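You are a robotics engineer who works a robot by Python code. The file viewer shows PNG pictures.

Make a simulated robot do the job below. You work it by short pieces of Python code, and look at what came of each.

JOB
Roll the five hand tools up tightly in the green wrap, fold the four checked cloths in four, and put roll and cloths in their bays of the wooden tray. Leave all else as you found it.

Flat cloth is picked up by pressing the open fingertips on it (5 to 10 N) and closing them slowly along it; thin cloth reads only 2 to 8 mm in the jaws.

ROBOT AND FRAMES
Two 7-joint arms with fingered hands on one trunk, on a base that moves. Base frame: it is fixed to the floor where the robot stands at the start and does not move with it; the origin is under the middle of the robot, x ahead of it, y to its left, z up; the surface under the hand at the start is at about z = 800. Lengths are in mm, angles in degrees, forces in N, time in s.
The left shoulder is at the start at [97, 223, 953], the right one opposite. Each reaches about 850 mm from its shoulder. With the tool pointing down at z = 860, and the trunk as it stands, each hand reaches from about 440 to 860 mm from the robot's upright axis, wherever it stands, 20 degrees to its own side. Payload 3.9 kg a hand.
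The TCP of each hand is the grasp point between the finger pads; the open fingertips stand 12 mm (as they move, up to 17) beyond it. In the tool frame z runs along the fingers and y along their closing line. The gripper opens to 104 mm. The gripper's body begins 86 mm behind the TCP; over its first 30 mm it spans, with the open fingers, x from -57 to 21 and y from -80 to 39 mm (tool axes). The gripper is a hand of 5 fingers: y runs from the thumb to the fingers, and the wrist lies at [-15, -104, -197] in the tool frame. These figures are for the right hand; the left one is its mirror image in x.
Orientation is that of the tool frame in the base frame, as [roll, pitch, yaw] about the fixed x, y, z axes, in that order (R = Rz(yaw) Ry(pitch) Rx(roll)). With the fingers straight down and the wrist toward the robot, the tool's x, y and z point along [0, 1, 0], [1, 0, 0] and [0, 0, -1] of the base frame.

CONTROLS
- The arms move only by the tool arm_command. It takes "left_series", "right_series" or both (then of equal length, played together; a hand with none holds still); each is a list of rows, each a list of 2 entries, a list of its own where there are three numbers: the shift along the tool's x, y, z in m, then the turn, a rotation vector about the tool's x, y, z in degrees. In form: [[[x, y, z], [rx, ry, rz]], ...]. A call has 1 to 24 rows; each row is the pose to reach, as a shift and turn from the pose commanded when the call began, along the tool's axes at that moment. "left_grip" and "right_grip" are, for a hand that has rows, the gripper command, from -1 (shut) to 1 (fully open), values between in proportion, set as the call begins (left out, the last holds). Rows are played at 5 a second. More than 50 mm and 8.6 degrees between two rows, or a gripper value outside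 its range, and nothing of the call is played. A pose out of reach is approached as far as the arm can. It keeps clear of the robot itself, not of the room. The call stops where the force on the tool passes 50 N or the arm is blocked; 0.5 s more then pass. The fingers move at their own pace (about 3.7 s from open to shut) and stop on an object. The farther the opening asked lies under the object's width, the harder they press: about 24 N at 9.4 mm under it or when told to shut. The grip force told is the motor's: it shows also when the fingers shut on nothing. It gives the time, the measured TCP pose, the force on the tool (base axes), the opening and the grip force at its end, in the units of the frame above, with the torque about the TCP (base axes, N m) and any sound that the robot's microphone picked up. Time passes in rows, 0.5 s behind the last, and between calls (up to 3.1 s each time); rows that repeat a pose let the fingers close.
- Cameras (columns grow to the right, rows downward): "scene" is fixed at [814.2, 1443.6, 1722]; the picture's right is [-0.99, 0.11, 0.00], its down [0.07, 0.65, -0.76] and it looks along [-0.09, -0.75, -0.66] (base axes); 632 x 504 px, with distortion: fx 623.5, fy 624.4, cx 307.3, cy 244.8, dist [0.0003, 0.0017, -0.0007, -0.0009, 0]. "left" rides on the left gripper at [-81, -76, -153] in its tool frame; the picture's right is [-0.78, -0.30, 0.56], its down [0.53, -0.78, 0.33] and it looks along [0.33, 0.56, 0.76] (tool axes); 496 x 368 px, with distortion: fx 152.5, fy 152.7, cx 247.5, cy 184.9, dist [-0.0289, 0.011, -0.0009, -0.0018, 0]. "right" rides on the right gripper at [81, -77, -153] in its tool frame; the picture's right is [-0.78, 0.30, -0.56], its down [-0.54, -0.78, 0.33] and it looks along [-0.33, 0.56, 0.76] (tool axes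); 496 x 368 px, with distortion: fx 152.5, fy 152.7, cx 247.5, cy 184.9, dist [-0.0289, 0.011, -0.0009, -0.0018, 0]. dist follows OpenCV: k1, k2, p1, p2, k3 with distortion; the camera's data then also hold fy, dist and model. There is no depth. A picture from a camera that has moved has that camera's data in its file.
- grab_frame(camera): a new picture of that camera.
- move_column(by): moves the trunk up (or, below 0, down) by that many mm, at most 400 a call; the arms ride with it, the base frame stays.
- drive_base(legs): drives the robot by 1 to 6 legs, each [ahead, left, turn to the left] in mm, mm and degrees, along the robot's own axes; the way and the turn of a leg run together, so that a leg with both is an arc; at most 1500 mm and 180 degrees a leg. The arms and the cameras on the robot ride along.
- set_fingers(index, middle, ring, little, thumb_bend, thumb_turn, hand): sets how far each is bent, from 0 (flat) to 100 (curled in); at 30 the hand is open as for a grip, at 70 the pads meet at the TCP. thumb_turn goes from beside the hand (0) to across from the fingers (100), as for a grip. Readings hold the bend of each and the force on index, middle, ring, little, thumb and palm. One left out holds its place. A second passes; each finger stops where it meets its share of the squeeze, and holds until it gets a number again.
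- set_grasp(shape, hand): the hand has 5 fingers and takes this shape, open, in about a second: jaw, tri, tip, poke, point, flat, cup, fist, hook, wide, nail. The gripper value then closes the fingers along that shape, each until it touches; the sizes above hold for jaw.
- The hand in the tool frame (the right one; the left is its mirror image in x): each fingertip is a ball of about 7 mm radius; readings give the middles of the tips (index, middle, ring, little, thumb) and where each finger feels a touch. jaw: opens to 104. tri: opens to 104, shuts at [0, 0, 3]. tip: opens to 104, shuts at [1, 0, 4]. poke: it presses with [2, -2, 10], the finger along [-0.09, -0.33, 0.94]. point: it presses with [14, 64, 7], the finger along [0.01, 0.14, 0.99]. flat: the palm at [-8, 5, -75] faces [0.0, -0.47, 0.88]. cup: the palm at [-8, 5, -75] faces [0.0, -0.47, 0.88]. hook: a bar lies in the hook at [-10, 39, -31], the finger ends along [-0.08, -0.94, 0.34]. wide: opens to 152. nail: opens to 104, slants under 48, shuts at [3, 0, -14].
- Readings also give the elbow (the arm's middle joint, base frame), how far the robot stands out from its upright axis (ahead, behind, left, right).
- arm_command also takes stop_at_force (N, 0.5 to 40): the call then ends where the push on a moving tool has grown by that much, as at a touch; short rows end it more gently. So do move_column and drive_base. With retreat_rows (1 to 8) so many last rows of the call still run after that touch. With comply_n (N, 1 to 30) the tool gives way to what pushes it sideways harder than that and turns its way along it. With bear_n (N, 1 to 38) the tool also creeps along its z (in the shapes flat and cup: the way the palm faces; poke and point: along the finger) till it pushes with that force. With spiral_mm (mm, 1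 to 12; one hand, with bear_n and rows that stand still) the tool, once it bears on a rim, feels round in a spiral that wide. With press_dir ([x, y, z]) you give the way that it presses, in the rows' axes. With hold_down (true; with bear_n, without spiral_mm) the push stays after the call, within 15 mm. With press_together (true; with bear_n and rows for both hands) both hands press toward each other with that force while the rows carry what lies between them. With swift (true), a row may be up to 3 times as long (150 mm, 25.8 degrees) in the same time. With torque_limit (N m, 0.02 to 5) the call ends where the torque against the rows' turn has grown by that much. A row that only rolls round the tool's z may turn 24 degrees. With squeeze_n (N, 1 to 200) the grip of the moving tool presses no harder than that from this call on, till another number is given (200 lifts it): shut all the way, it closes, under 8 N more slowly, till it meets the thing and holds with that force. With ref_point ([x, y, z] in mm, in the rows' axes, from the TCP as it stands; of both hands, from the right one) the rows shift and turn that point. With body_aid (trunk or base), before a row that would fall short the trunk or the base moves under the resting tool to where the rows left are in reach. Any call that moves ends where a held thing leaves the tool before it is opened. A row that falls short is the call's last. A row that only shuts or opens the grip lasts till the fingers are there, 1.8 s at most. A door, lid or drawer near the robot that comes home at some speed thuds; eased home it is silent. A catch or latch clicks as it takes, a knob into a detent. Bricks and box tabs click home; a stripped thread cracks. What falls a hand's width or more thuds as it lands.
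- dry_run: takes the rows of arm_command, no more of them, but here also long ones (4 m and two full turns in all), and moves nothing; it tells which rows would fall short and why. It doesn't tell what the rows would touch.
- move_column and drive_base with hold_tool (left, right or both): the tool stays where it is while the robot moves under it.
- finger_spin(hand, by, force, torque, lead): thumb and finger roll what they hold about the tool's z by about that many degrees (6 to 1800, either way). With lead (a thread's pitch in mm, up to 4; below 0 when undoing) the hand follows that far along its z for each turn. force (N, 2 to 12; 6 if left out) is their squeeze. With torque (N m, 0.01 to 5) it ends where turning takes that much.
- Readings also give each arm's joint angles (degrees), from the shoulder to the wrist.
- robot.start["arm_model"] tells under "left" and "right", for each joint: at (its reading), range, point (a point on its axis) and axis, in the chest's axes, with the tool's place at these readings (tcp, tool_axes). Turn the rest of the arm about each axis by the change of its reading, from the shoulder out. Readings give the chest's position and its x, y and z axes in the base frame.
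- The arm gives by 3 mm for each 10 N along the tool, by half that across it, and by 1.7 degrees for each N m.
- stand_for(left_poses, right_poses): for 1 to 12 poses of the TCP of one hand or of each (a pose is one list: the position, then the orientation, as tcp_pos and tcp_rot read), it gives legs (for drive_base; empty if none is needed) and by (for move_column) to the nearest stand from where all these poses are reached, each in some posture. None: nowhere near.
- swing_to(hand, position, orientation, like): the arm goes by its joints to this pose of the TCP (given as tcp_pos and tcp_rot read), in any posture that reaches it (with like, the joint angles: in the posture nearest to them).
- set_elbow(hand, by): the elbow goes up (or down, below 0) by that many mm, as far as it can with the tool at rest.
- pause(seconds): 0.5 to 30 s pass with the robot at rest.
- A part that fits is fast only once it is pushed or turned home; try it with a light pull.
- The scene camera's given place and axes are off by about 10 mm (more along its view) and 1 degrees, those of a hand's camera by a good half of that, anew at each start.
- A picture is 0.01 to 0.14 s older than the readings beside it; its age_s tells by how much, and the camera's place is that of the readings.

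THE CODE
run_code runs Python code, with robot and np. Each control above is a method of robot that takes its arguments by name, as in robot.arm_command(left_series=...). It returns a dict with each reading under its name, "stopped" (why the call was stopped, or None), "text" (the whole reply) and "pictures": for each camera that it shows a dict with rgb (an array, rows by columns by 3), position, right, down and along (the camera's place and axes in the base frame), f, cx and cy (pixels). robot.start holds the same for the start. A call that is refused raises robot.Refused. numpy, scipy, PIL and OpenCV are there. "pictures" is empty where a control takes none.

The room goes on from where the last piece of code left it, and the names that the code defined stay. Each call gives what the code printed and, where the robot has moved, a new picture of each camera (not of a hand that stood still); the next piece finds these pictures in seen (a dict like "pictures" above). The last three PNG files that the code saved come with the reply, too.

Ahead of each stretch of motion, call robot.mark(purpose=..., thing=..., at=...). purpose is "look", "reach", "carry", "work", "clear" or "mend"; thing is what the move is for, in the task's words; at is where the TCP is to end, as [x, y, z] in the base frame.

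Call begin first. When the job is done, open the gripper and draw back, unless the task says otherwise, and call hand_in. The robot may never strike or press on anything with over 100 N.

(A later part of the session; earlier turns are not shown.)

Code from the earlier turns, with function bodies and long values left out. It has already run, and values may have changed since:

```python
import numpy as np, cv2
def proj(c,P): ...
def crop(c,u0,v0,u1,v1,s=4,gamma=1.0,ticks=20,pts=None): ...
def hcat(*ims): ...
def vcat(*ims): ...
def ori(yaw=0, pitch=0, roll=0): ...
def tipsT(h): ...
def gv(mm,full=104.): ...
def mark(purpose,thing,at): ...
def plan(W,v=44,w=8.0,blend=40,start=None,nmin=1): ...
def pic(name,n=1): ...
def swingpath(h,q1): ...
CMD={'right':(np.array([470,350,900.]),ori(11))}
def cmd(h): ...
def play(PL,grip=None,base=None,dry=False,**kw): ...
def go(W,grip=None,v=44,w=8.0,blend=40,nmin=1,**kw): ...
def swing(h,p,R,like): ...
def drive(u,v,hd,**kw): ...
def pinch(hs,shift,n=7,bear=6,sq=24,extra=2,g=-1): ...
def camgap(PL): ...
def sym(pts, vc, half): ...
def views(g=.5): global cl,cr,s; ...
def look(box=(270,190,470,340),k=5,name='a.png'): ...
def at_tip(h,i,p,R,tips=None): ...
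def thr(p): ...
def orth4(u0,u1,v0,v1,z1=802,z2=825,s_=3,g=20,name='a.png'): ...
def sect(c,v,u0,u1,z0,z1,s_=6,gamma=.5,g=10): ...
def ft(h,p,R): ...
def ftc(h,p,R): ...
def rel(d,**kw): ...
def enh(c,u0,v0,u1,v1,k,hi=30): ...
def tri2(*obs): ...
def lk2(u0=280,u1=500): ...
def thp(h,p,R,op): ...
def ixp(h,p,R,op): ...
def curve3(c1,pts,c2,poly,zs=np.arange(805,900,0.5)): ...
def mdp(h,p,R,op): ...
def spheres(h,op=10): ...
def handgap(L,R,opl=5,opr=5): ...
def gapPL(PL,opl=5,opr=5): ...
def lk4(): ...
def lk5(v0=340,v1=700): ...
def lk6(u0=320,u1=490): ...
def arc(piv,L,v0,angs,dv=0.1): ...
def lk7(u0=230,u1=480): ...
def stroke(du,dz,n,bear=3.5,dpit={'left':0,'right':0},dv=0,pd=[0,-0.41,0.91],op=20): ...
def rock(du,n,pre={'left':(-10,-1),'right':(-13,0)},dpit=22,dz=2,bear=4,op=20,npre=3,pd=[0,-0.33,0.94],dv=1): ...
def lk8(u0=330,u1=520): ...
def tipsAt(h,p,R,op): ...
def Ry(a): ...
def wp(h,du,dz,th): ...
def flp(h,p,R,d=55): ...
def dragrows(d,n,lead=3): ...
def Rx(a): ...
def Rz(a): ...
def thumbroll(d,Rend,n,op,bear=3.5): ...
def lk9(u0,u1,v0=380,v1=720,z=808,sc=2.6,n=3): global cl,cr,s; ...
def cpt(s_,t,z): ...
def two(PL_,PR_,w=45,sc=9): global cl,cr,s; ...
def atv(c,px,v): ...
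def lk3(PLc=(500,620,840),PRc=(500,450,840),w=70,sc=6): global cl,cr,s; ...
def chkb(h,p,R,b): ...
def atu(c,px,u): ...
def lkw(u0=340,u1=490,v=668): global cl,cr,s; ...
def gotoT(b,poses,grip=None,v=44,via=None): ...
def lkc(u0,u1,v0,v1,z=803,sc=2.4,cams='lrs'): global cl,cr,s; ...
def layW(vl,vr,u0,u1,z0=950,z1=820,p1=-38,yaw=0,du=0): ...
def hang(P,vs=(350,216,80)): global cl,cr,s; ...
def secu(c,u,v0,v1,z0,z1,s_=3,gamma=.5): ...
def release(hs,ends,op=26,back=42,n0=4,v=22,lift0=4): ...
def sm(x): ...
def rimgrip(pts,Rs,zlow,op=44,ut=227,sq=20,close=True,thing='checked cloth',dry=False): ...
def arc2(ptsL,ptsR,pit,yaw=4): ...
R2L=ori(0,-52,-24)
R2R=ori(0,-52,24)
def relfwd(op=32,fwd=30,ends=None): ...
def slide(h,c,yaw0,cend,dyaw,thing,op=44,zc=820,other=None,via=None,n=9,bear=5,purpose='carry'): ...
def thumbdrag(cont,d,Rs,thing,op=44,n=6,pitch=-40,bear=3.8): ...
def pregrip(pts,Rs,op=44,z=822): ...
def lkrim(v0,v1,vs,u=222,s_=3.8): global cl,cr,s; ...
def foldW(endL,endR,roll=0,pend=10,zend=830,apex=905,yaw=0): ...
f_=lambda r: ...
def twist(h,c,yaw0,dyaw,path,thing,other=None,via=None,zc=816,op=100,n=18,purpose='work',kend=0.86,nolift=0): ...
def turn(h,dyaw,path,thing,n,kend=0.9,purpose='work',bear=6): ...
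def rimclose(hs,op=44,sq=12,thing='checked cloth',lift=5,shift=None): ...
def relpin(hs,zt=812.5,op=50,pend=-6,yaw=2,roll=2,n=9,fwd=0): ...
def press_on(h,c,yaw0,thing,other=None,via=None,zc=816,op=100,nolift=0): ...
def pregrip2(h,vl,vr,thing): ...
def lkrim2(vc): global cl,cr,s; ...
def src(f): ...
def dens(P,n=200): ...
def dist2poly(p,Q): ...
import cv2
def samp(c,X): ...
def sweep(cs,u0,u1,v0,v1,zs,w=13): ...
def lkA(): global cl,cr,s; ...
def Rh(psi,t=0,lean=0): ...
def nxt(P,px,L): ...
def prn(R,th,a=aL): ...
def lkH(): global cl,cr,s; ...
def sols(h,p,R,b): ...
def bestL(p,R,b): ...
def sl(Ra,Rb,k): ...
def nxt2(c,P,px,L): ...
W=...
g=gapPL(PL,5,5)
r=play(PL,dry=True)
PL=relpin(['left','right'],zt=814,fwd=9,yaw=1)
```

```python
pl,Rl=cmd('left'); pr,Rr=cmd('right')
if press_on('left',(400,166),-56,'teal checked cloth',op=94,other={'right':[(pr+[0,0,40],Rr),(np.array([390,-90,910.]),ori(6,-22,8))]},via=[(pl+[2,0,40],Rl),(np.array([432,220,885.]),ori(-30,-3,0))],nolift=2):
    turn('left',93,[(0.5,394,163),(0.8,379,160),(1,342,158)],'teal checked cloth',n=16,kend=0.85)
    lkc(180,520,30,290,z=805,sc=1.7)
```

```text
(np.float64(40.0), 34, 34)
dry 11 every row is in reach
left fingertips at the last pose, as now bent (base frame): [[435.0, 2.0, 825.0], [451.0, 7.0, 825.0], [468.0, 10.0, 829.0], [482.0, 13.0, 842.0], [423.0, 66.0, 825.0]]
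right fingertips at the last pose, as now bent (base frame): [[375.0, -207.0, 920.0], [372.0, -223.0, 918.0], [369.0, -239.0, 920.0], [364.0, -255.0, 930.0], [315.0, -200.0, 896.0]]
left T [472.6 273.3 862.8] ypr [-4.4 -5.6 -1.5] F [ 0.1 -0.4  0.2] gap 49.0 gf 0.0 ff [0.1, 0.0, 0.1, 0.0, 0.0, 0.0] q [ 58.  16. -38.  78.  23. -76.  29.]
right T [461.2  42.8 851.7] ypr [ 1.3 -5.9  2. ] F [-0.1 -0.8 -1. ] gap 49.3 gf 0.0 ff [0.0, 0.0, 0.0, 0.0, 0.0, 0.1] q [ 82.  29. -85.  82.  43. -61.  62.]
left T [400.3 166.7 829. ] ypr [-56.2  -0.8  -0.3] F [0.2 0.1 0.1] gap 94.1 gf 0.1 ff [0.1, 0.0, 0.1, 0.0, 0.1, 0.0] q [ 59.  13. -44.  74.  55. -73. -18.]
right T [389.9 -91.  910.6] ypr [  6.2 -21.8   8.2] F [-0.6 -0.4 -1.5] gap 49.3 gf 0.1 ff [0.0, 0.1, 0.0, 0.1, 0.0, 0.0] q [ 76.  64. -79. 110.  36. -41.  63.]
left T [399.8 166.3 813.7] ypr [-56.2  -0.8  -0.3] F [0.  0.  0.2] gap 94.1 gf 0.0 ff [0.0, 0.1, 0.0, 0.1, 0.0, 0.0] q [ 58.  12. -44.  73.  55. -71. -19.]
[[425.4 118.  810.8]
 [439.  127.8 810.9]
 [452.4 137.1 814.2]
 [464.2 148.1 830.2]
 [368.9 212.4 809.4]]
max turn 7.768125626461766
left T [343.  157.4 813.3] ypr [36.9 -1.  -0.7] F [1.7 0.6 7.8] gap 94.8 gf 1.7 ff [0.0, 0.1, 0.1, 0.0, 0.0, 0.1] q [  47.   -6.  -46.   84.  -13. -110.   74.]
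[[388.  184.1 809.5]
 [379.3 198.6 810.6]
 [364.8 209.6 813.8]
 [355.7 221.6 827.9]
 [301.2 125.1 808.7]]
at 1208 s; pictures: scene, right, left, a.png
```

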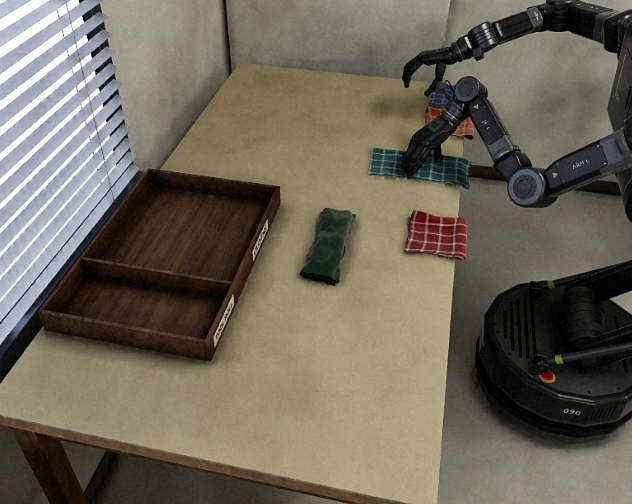

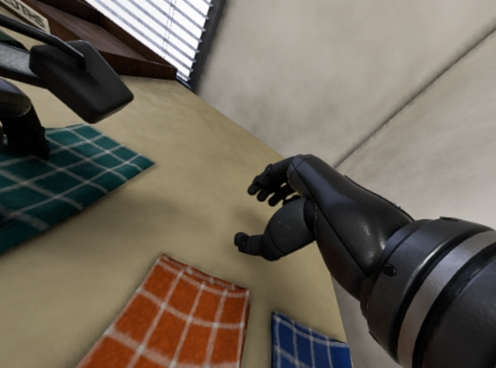

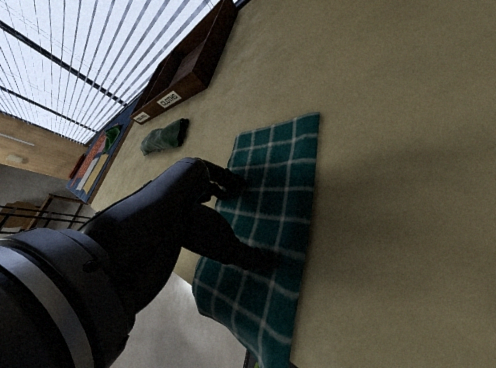

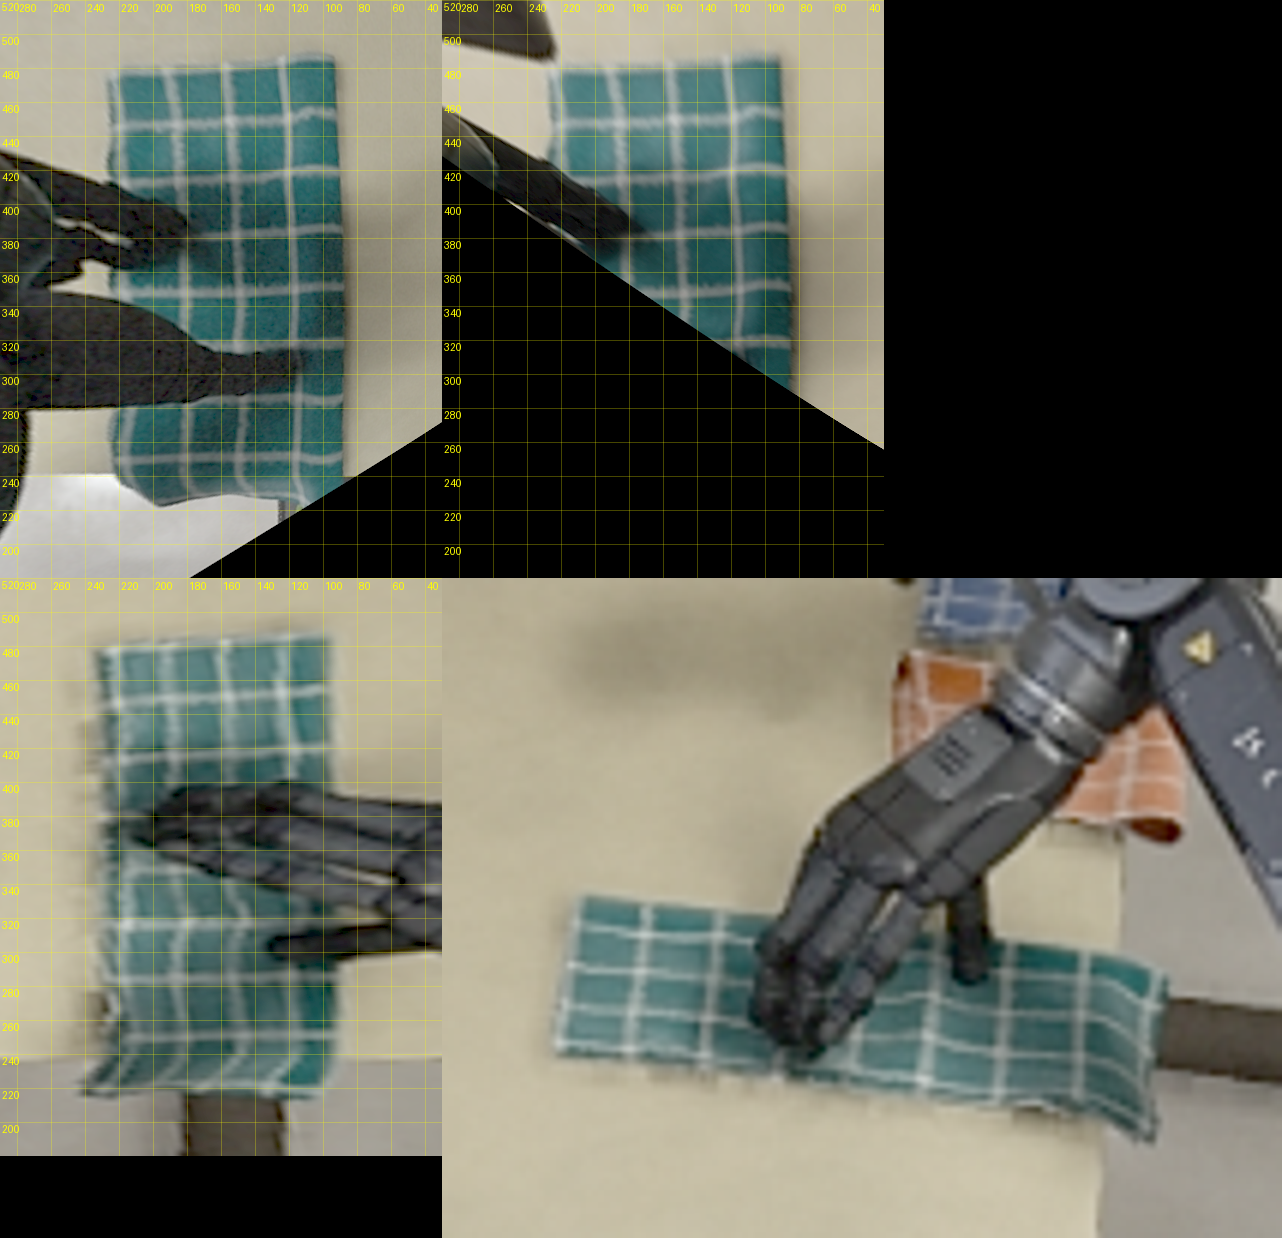

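```python
if pregrip2('left',207,108,'short edge of the teal checked cloth'): lkrim2(158)
```

```text
14 (np.float64(36.1), 34, 34)
dry 14 every row is in reach
left fingertips at the last pose, as now bent (base frame): [[297.0, 115.0, 897.0], [308.0, 128.0, 895.0], [313.0, 144.0, 889.0], [313.0, 165.0, 894.0], [239.0, 140.0, 815.0]]
right fingertips at the last pose, as now bent (base frame): [[258.0, 35.0, 886.0], [259.0, 18.0, 882.0], [257.0, 2.0, 881.0], [248.0, -15.0, 886.0], [220.0, 41.0, 834.0]]
left T [334.6 161.2 842.2] ypr [32.1 -2.7 -2.1] F [ 0.1 -0.2  0.3] gap 94.5 gf 0.1 ff [0.1, 0.0, 0.1, 0.1, 0.0, 0.0] q [  51.   -1.  -52.   92.   -4. -113.   76.]
right T [359.6 -73.6 905.2] ypr [  5.9 -27.3  10. ] F [-0.9 -0.6 -1.8] gap 49.7 gf 0.1 ff [0.0, 0.0, 0.0, 0.0, 0.1, 0.0] q [ 68.  67. -76. 119.  20. -41.  76.]
left T [214.2 208.8 857.8] ypr [ -0.4 -51.8 -23.5] F [-0.5 -0.4  1. ] gap 43.8 gf 0.1 ff [0.1, 0.0, 0.1, 0.0, 0.0, 0.0] q [  1.  34. -45. 131. -56. -38.  86.]
right T [214.9 105.9 862.2] ypr [  0.3 -52.2  23.6] F [-1.6 -0.1 -3.2] gap 43.8 gf 0.1 ff [0.0, 0.0, 0.1, 0.0, 0.0, 0.0] q [ 31.  45. -79. 131. -58. -63. 104.]
at 1214 s; pictures: scene, right, left, a.png
```

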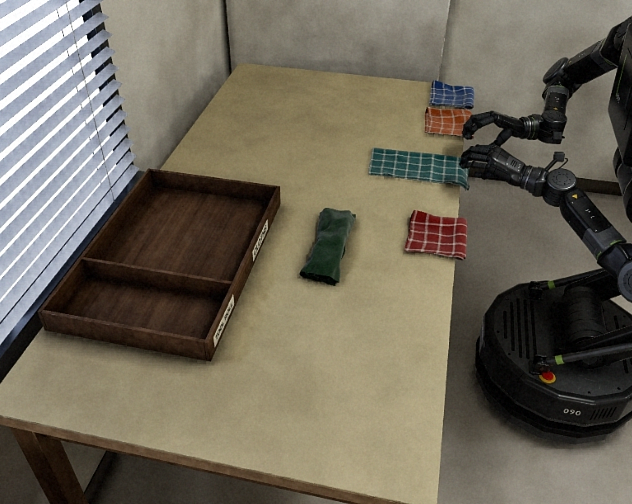

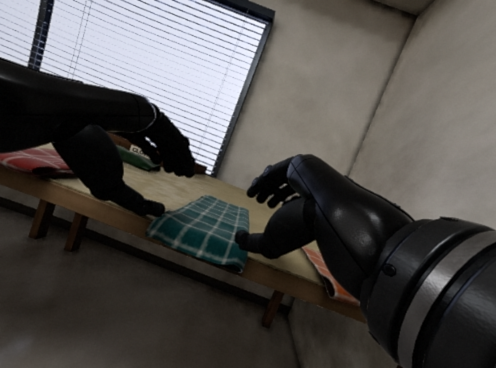

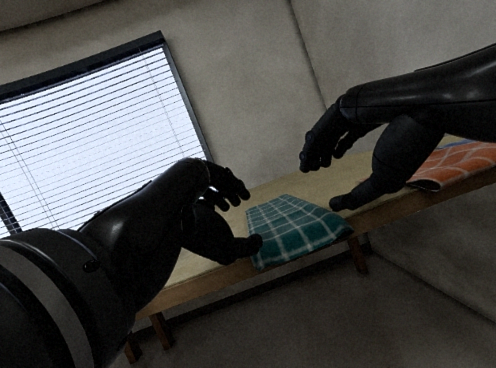

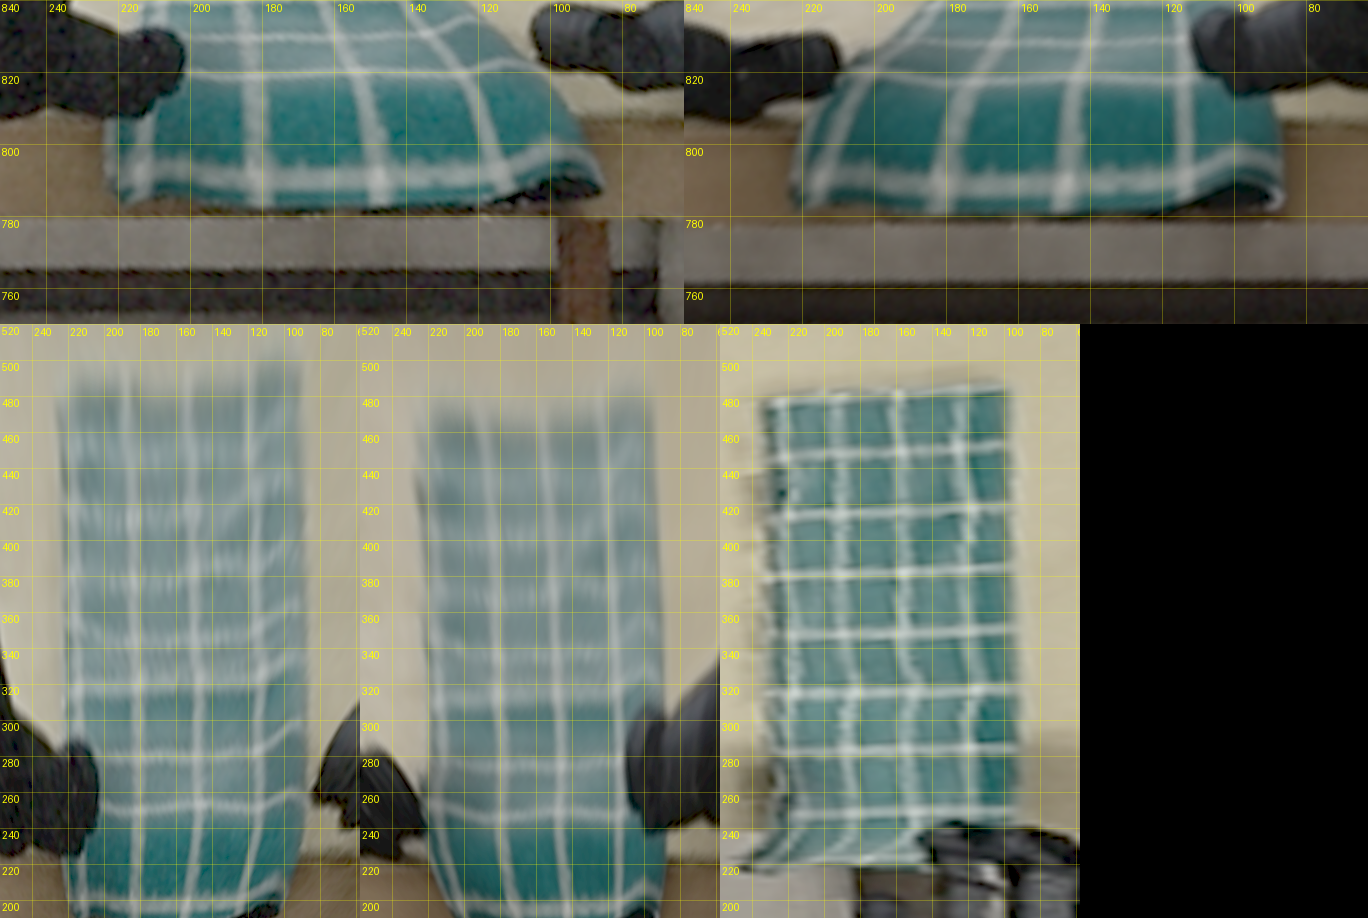

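```python
CMD.clear()
ok=rimgrip({'left':205,'right':104},{'left':R2L,'right':R2R},{'left':771,'right':771},close=False,thing='short edge of the teal checked cloth')
if ok: two((222,205,805),(222,104,805),w=50,sc=7)
```

```text
(np.float64(36.8), 34, 34)
dry 8 every row is in reach
left fingertips at the last pose, as now bent (base frame): [[310.0, 109.0, 850.0], [319.0, 122.0, 846.0], [328.0, 137.0, 845.0], [330.0, 155.0, 850.0], [278.0, 125.0, 803.0]]
right fingertips at the last pose, as now bent (base frame): [[282.0, 24.0, 850.0], [283.0, 7.0, 846.0], [280.0, -9.0, 844.0], [272.0, -26.0, 849.0], [247.0, 29.0, 802.0]]
left T [242.2 206.1 827.8] ypr [  0.3 -51.9 -24.3] F [-0.4 -0.1  0.9] gap 43.8 gf 0.2 ff [0.1, 0.1, 0.0, 0.1, 0.1, 0.1] q [  2.  30. -43. 122. -60. -32.  92.]
right T [242.4 102.2 827.9] ypr [ -0.2 -52.1  24.2] F [-1.6  0.1 -2.7] gap 43.8 gf 0.1 ff [0.0, 0.0, 0.0, 0.0, 0.1, 0.0] q [ 31.  44. -79. 122. -61. -58. 112.]
[[260.8 199.7 849.9]
 [225.8 205.  803.9]]
[[261.4 109.2 849.2]
 [226.6 103.7 802.1]]
at 1216 s; pictures: scene, right, left, b.png
```

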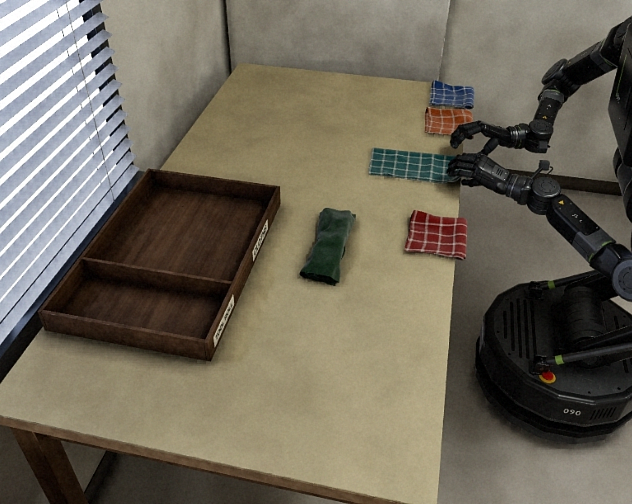

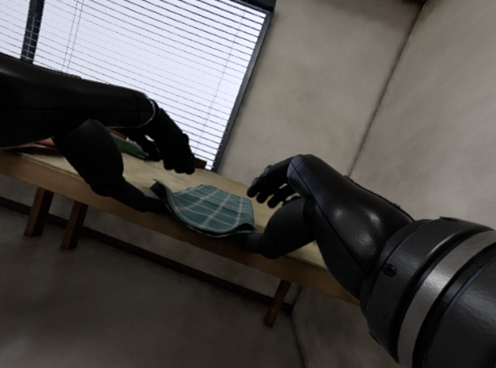

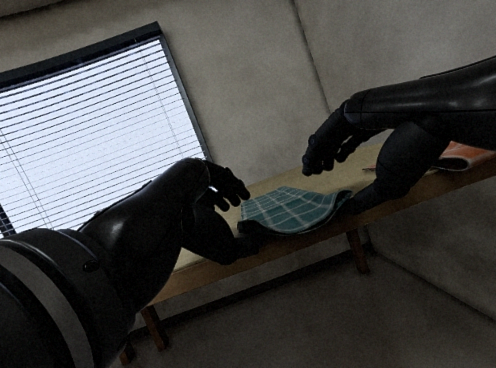

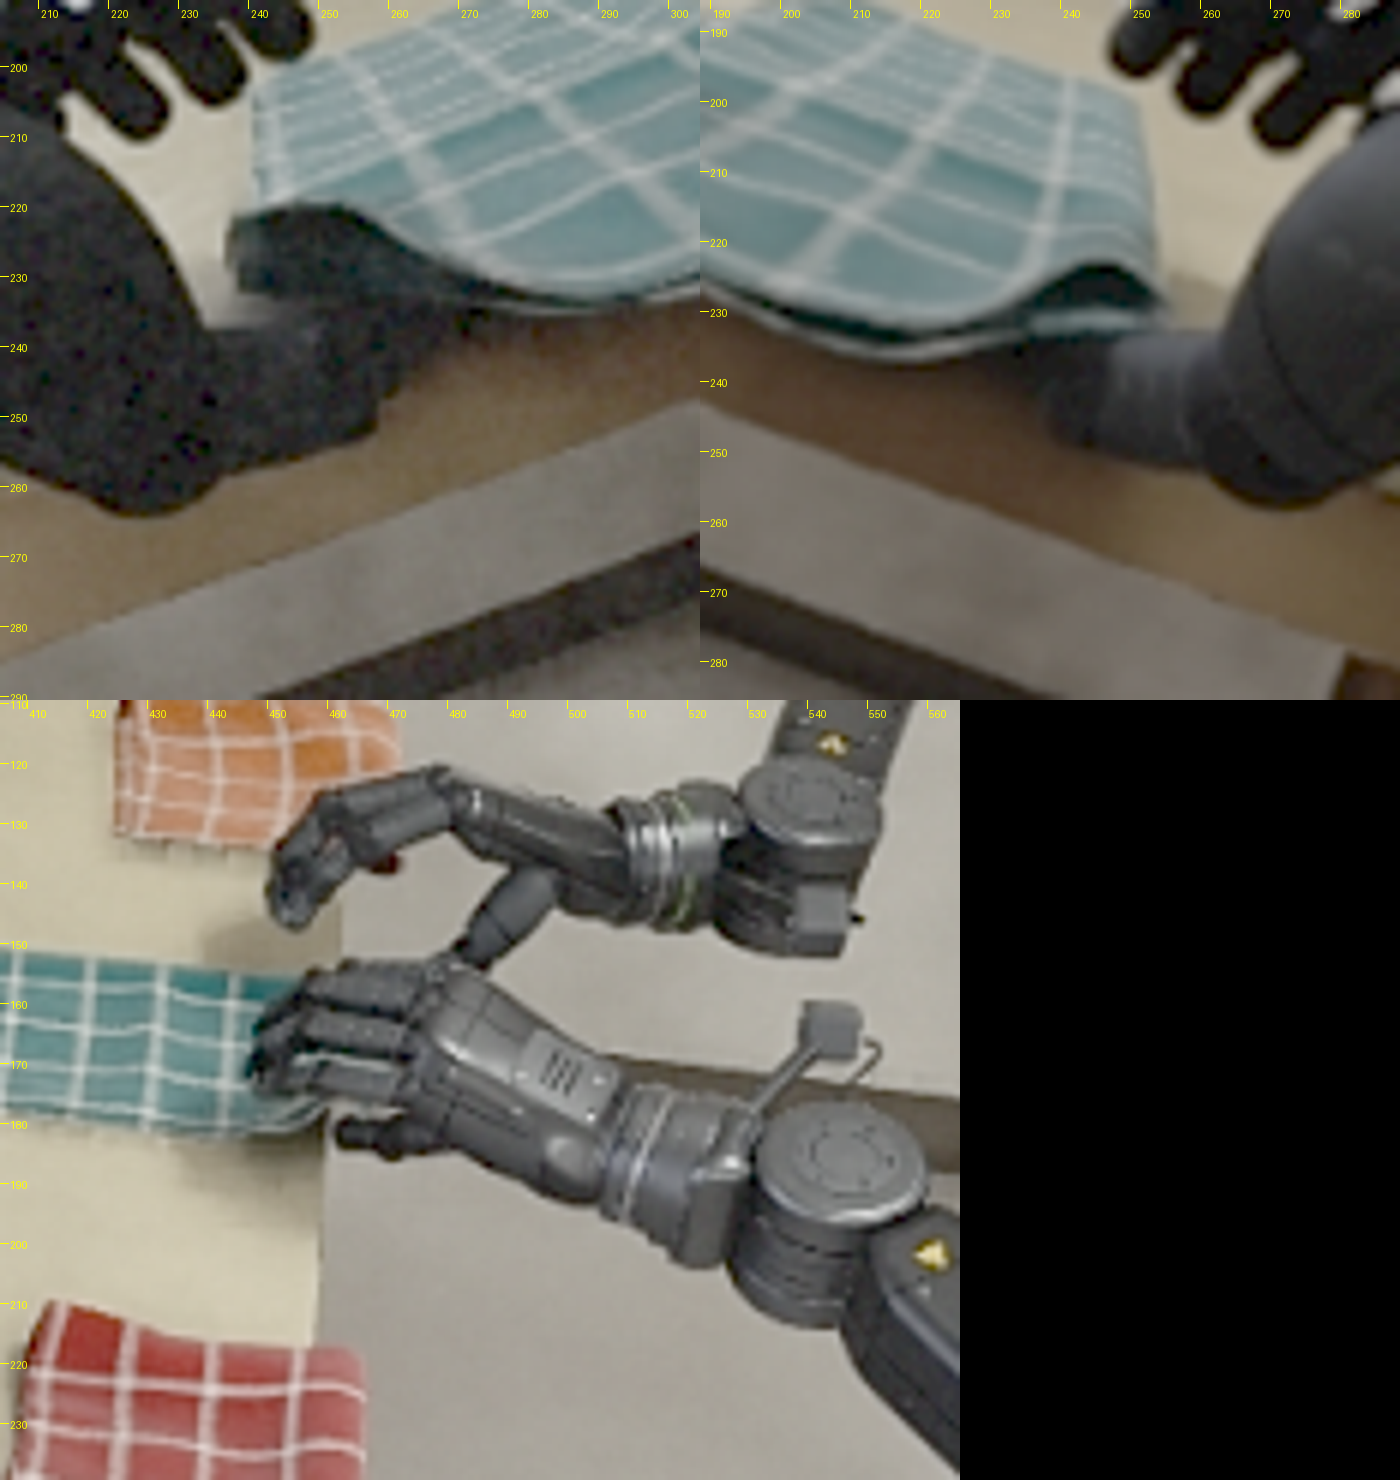

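```python
cl=pic('left',20); cr=pic('right',20)
vcat(hcat(crop(cr,135,170,195,230,s=12,gamma=.28,ticks=5),crop(cl,315,175,375,235,s=12,gamma=.28,ticks=5)),hcat(crop(cl,228,208,288,258,s=12,gamma=.22,ticks=5),crop(cr,215,210,275,260,s=12,gamma=.25,ticks=5))).save('a.png')
print(proj(cr,tipsT('left')[4][None]),proj(cl,tipsT('right')[4][None]))
```

```text
[[156.2 204.4]] [[340.2 209.4]]
at 1216 s; pictures: a.png
```

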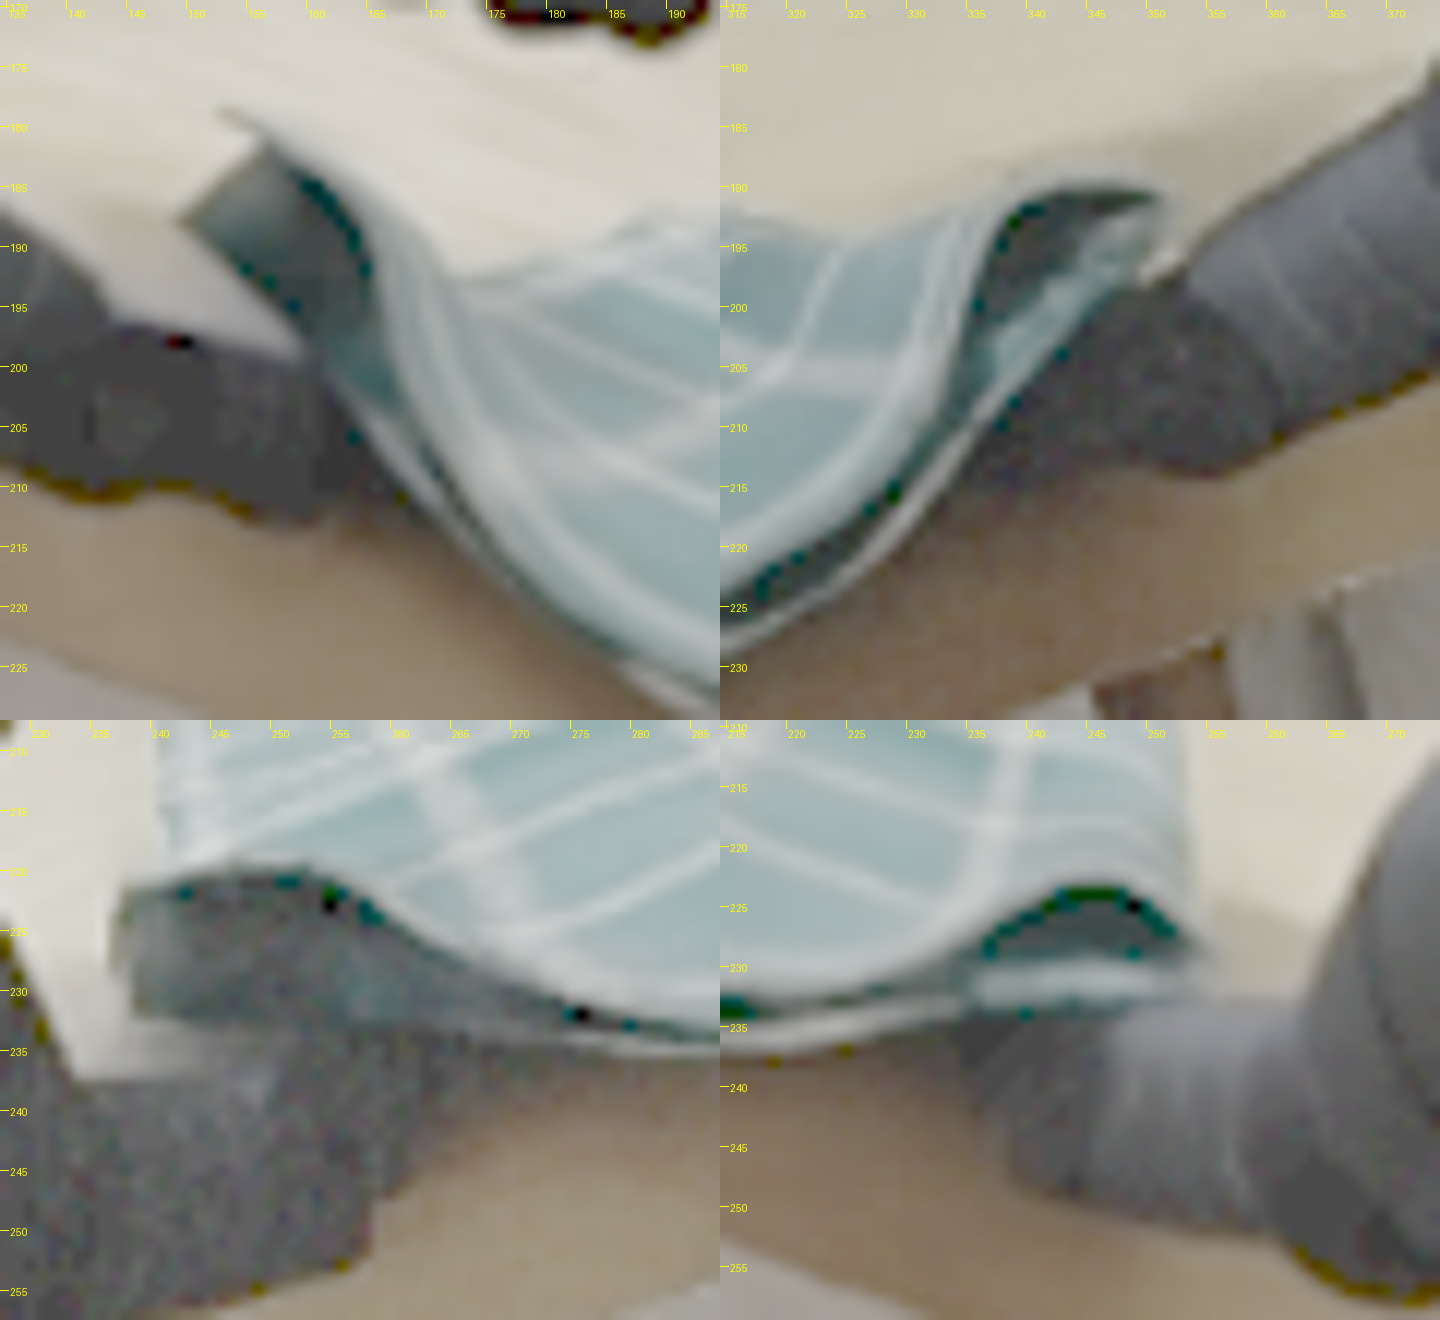

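```python
print(tri2((cl,238.5,232),(cr,149.5,187.5)),tri2((cl,237,222),(cr,152.5,179)))
rimclose(['left','right'],thing='teal checked cloth',lift=5,sq=14,shift={'left':(-6,1,0),'right':(-3,0,0)})
cl=pic('left',16); cr=pic('right',16)
vcat(hcat(crop(cr,130,150,200,220,s=10,gamma=.28,ticks=5),crop(cl,305,160,375,230,s=10,gamma=.28,ticks=5)),hcat(crop(cl,222,195,292,245,s=10,gamma=.24,ticks=5),crop(cr,210,190,280,240,s=10,gamma=.25,ticks=5))).save('a.png')
```

```text
(array([227.2, 219.1, 819. ]), [0.0, 0.0]) (array([223.2, 216.1, 830.9]), [0.4, 0.4])
left T [223.4 207.2 816.6] ypr [  0.2 -52.  -24.2] F [-0.3 -0.5  1.2] gap 0.0 gf 13.3 ff [0.0, 0.0, 0.0, 0.0, 0.0, 0.0] q [ -2.  30. -42. 123. -67. -31.  96.]
right T [225.7 102.  816.5] ypr [ -0.2 -52.1  24.2] F [-1.4  0.5 -2.6] gap 0.0 gf 13.7 ff [0.1, 0.1, 0.0, 0.0, 0.0, 0.0] q [ 28.  44. -80. 122. -65. -59. 113.]
[[226.4 200.1 817.9]
 [230.8 215.2 813.7]
 [232.4 232.2 809.6]
 [219.7 206.7 805.6]]
[[227.9 108.3 817.3]
 [231.9  93.7 813.2]
 [233.9  77.8 809.5]
 [221.5 101.2 806.9]]
at 1219 s; pictures: scene, right, left, a.png
```

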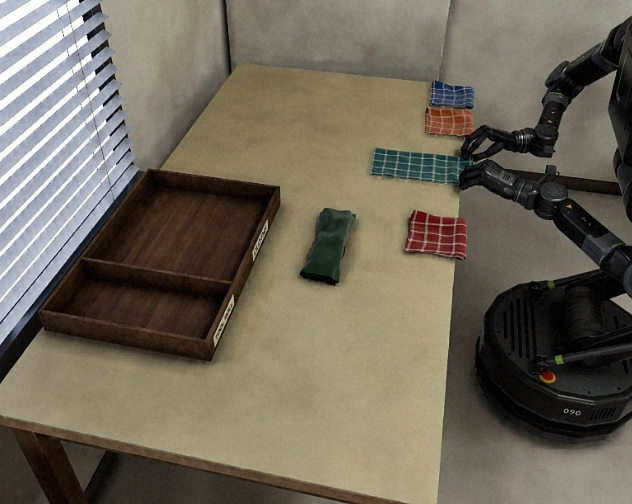

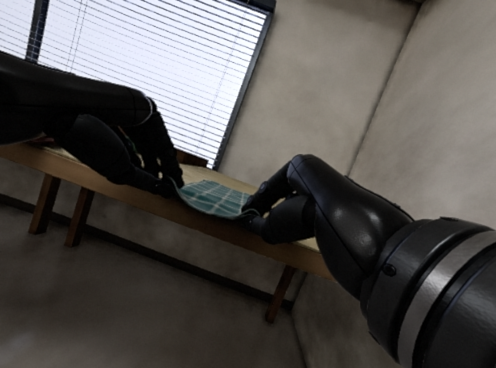

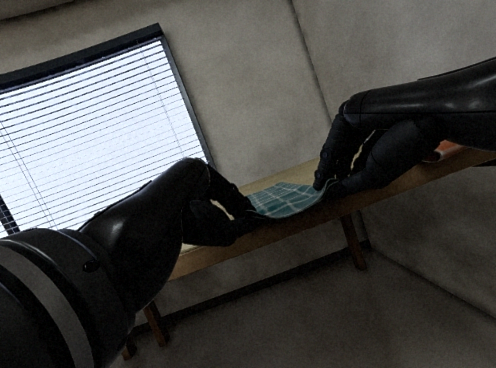

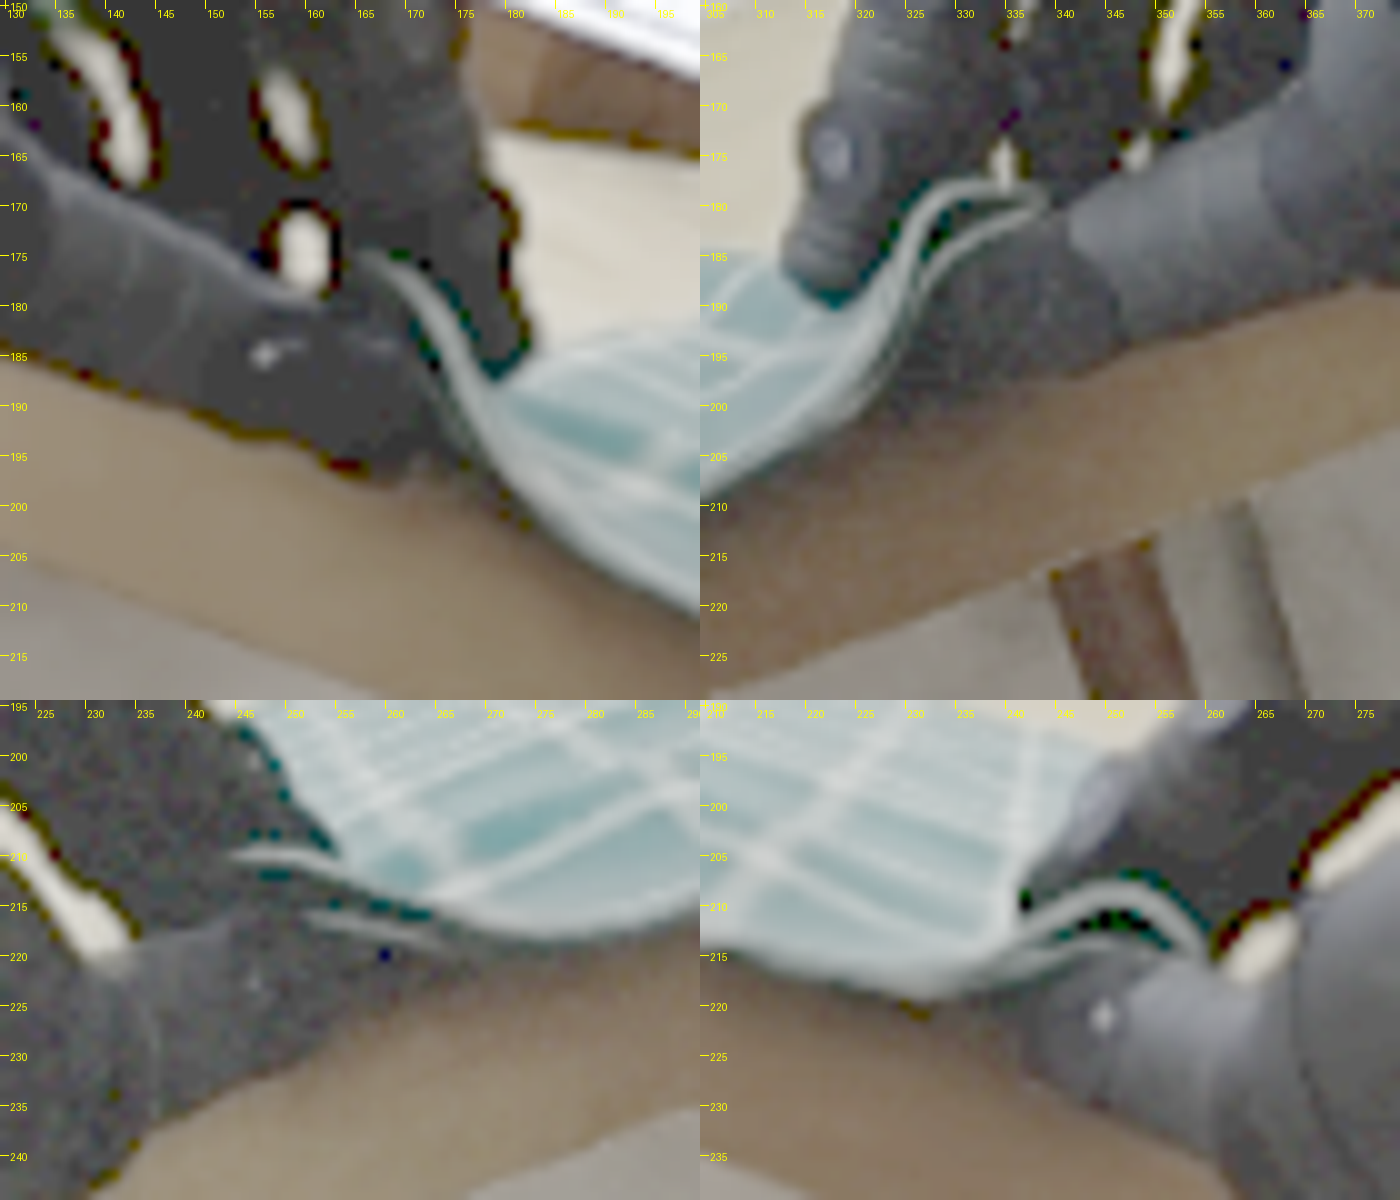

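```python
s=pic('scene',8)
def edge_u(c,v,z=805,u0=420,u1=520):
    U=np.arange(u0,u1,.5); X=np.c_[U,np.full_like(U,v),np.full_like(U,z)]; p=proj(c,X).astype(np.float32)
    im=cv2.remap(np.asarray(c['rgb'],np.float32),p[:,0][None],p[:,1][None],cv2.INTER_LINEAR)[0]; k=(im[:,0]-im[:,2])/(im.sum(1)+1)
    th=(k[-10:].mean()+np.percentile(k,20))/2; return U[np.where(k<th)[0][-1]]
eL,eR=edge_u(s,212),edge_u(s,116); print(eL,eR)
sp=cmd('left')[0][1]-cmd('right')[0][1]; print(sp)
W=foldW((eL+2-25,160+sp/2+.5),(eR+2-29,160-sp/2-.5),roll=24,pend=12,zend=831)
PL=plan(W,v=22,blend=25,start={h:cmd(h) for h in W}); g=gapPL(PL); print(g); r=play(PL,dry=True)
if 'every row is in reach' in r['text'] and g[0]>15 and 465<eL<490 and 465<eR<495:
    mark('work','teal checked cloth',PL['left'][-1][0]); play(PL)
    lkc(290,530,40,280,z=808,sc=2.4)
```

```text
475.0 477.0
104.98854713304036
(np.float64(39.2), 34, 34)
dry 15 every row is in reach
left fingertips at the last pose, as now bent (base frame): [[497.0, 54.0, 828.0], [500.0, 70.0, 822.0], [501.0, 88.0, 820.0], [508.0, 104.0, 825.0], [487.0, 65.0, 829.0]]
right fingertips at the last pose, as now bent (base frame): [[465.0, -32.0, 827.0], [458.0, -45.0, 822.0], [450.0, -59.0, 819.0], [447.0, -78.0, 823.0], [451.0, -34.0, 829.0]]
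left T [452.2 213.  831.3] ypr [ -0.1  11.7 -23.9] F [-0.2  0.  -0.2] gap 0.0 gf 14.6 ff [0.1, 0.0, 0.0, 0.0, 0.0, 0.0] q [ 63.  15. -44.  66.  48. -72.  42.]
right T [450.  107.2 829.9] ypr [-0.  12.2 24.1] F [ 0.1  0.  -1. ] gap 0.0 gf 14.2 ff [0.0, 0.0, 0.1, 0.0, 0.0, 0.0] q [ 74.  21. -69.  66.  64. -60.  52.]
at 1223 s; pictures: scene, right, left, a.png
```

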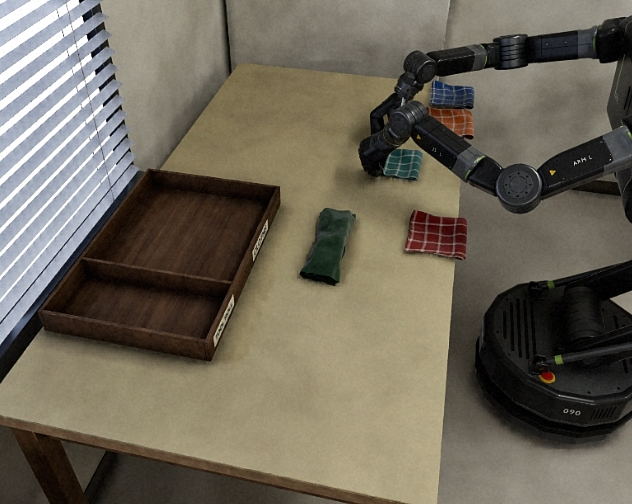

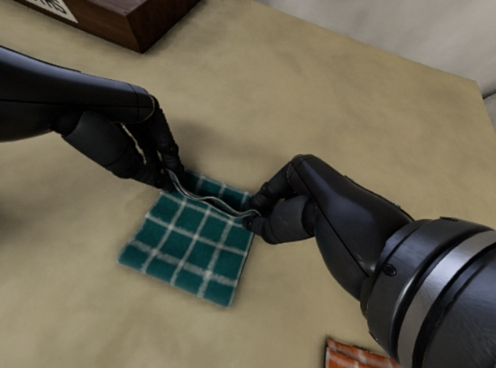

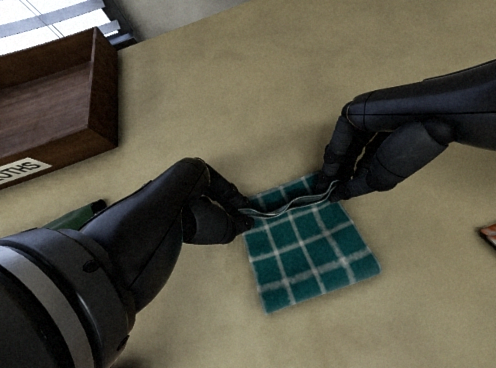

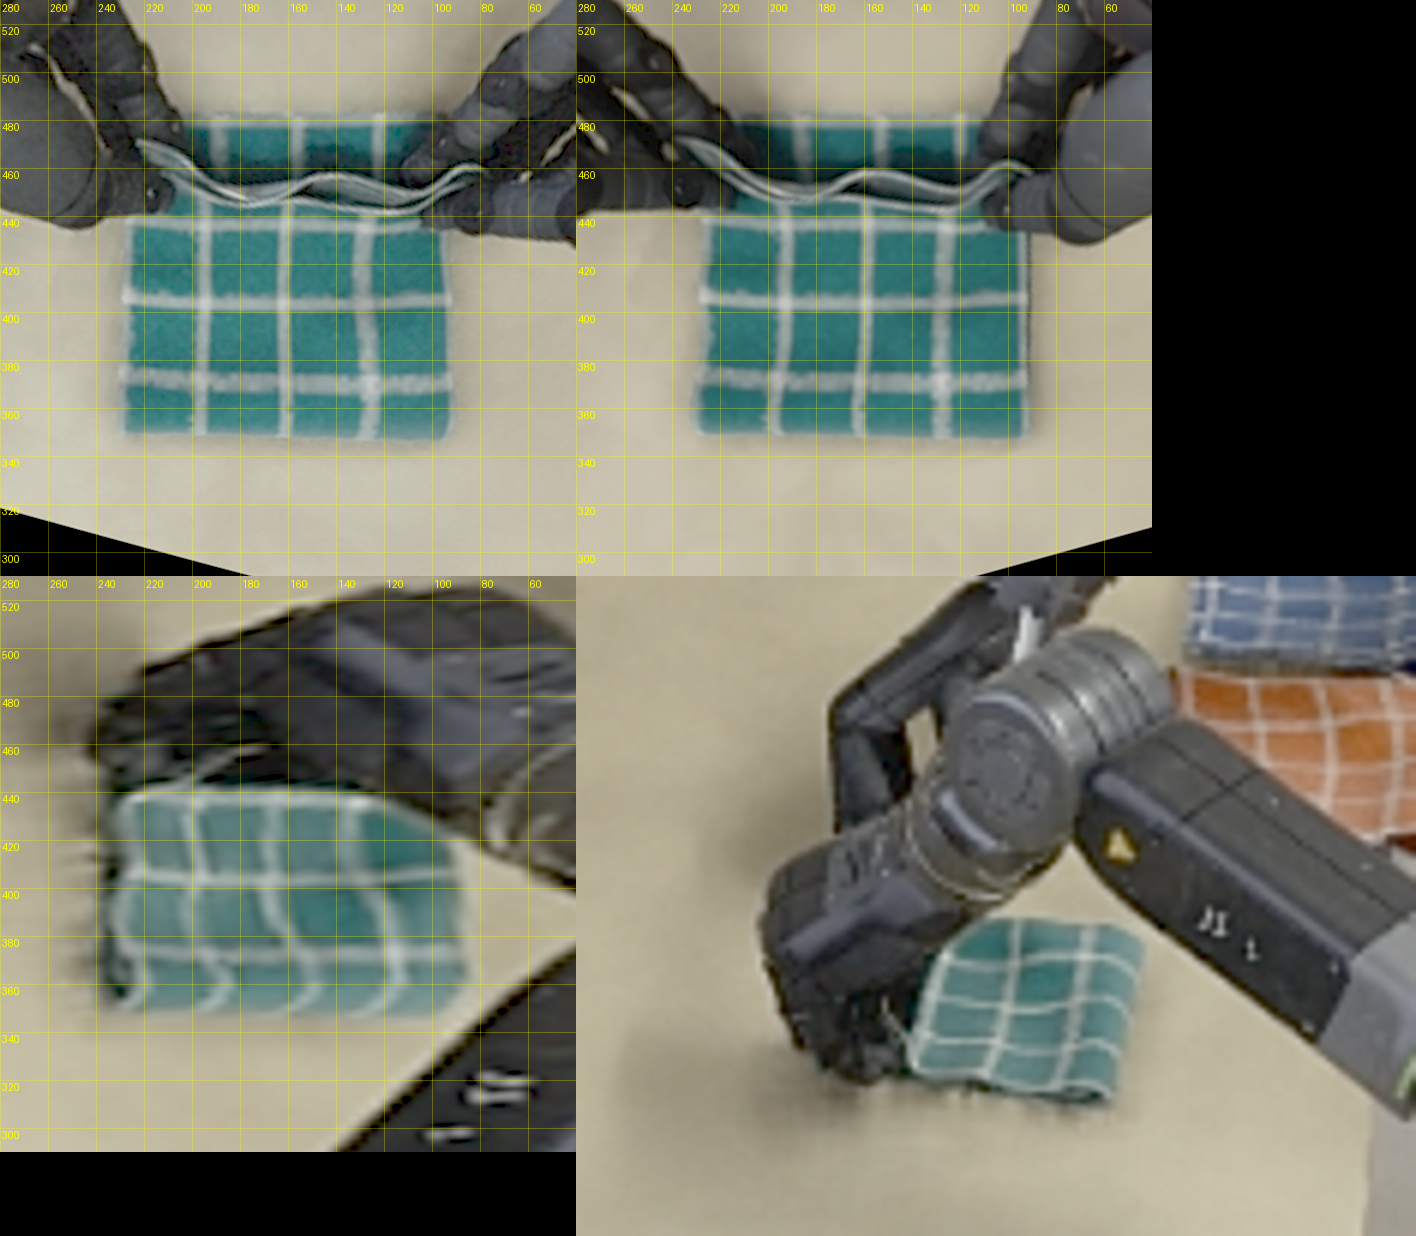

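```python
PL=relpin(['left','right'],zt=820,pend=-14,yaw=0,roll=24,op=46,fwd=10)
print(gapPL(PL,46,46))
mark('clear','teal checked cloth',PL['left'][-1][0]); play(PL,grip={'left':gv(46),'right':gv(46)})
print(tipsT('left')[[0,4]],tipsT('right')[[0,4]])
lkc(290,530,40,280,z=810,sc=2.4)
```

```text
(np.float64(40.7), 34, 34)
left T [484.3 213.3 829.2] ypr [ -0.  -13.7 -24.2] F [-0.5 -0.2  0.3] gap 44.4 gf 0.1 ff [0.0, 0.0, 0.0, 0.0, 0.1, 0.0] q [ 54.  19. -46.  76.  31. -48.  46.]
right T [482.9 107.6 829.8] ypr [  0.2 -13.8  24.1] F [-0.3 -0.5 -1.7] gap 45.5 gf 0.1 ff [0.1, 0.1, 0.1, 0.0, 0.0, 0.0] q [ 66.  26. -70.  77.  34. -41.  66.]
[[513.8 206.  834.3]
 [453.2 212.  819.4]] [[512.2 114.5 835.7]
 [453.9 107.9 819.6]]
at 1225 s; pictures: scene, right, left, a.png
```

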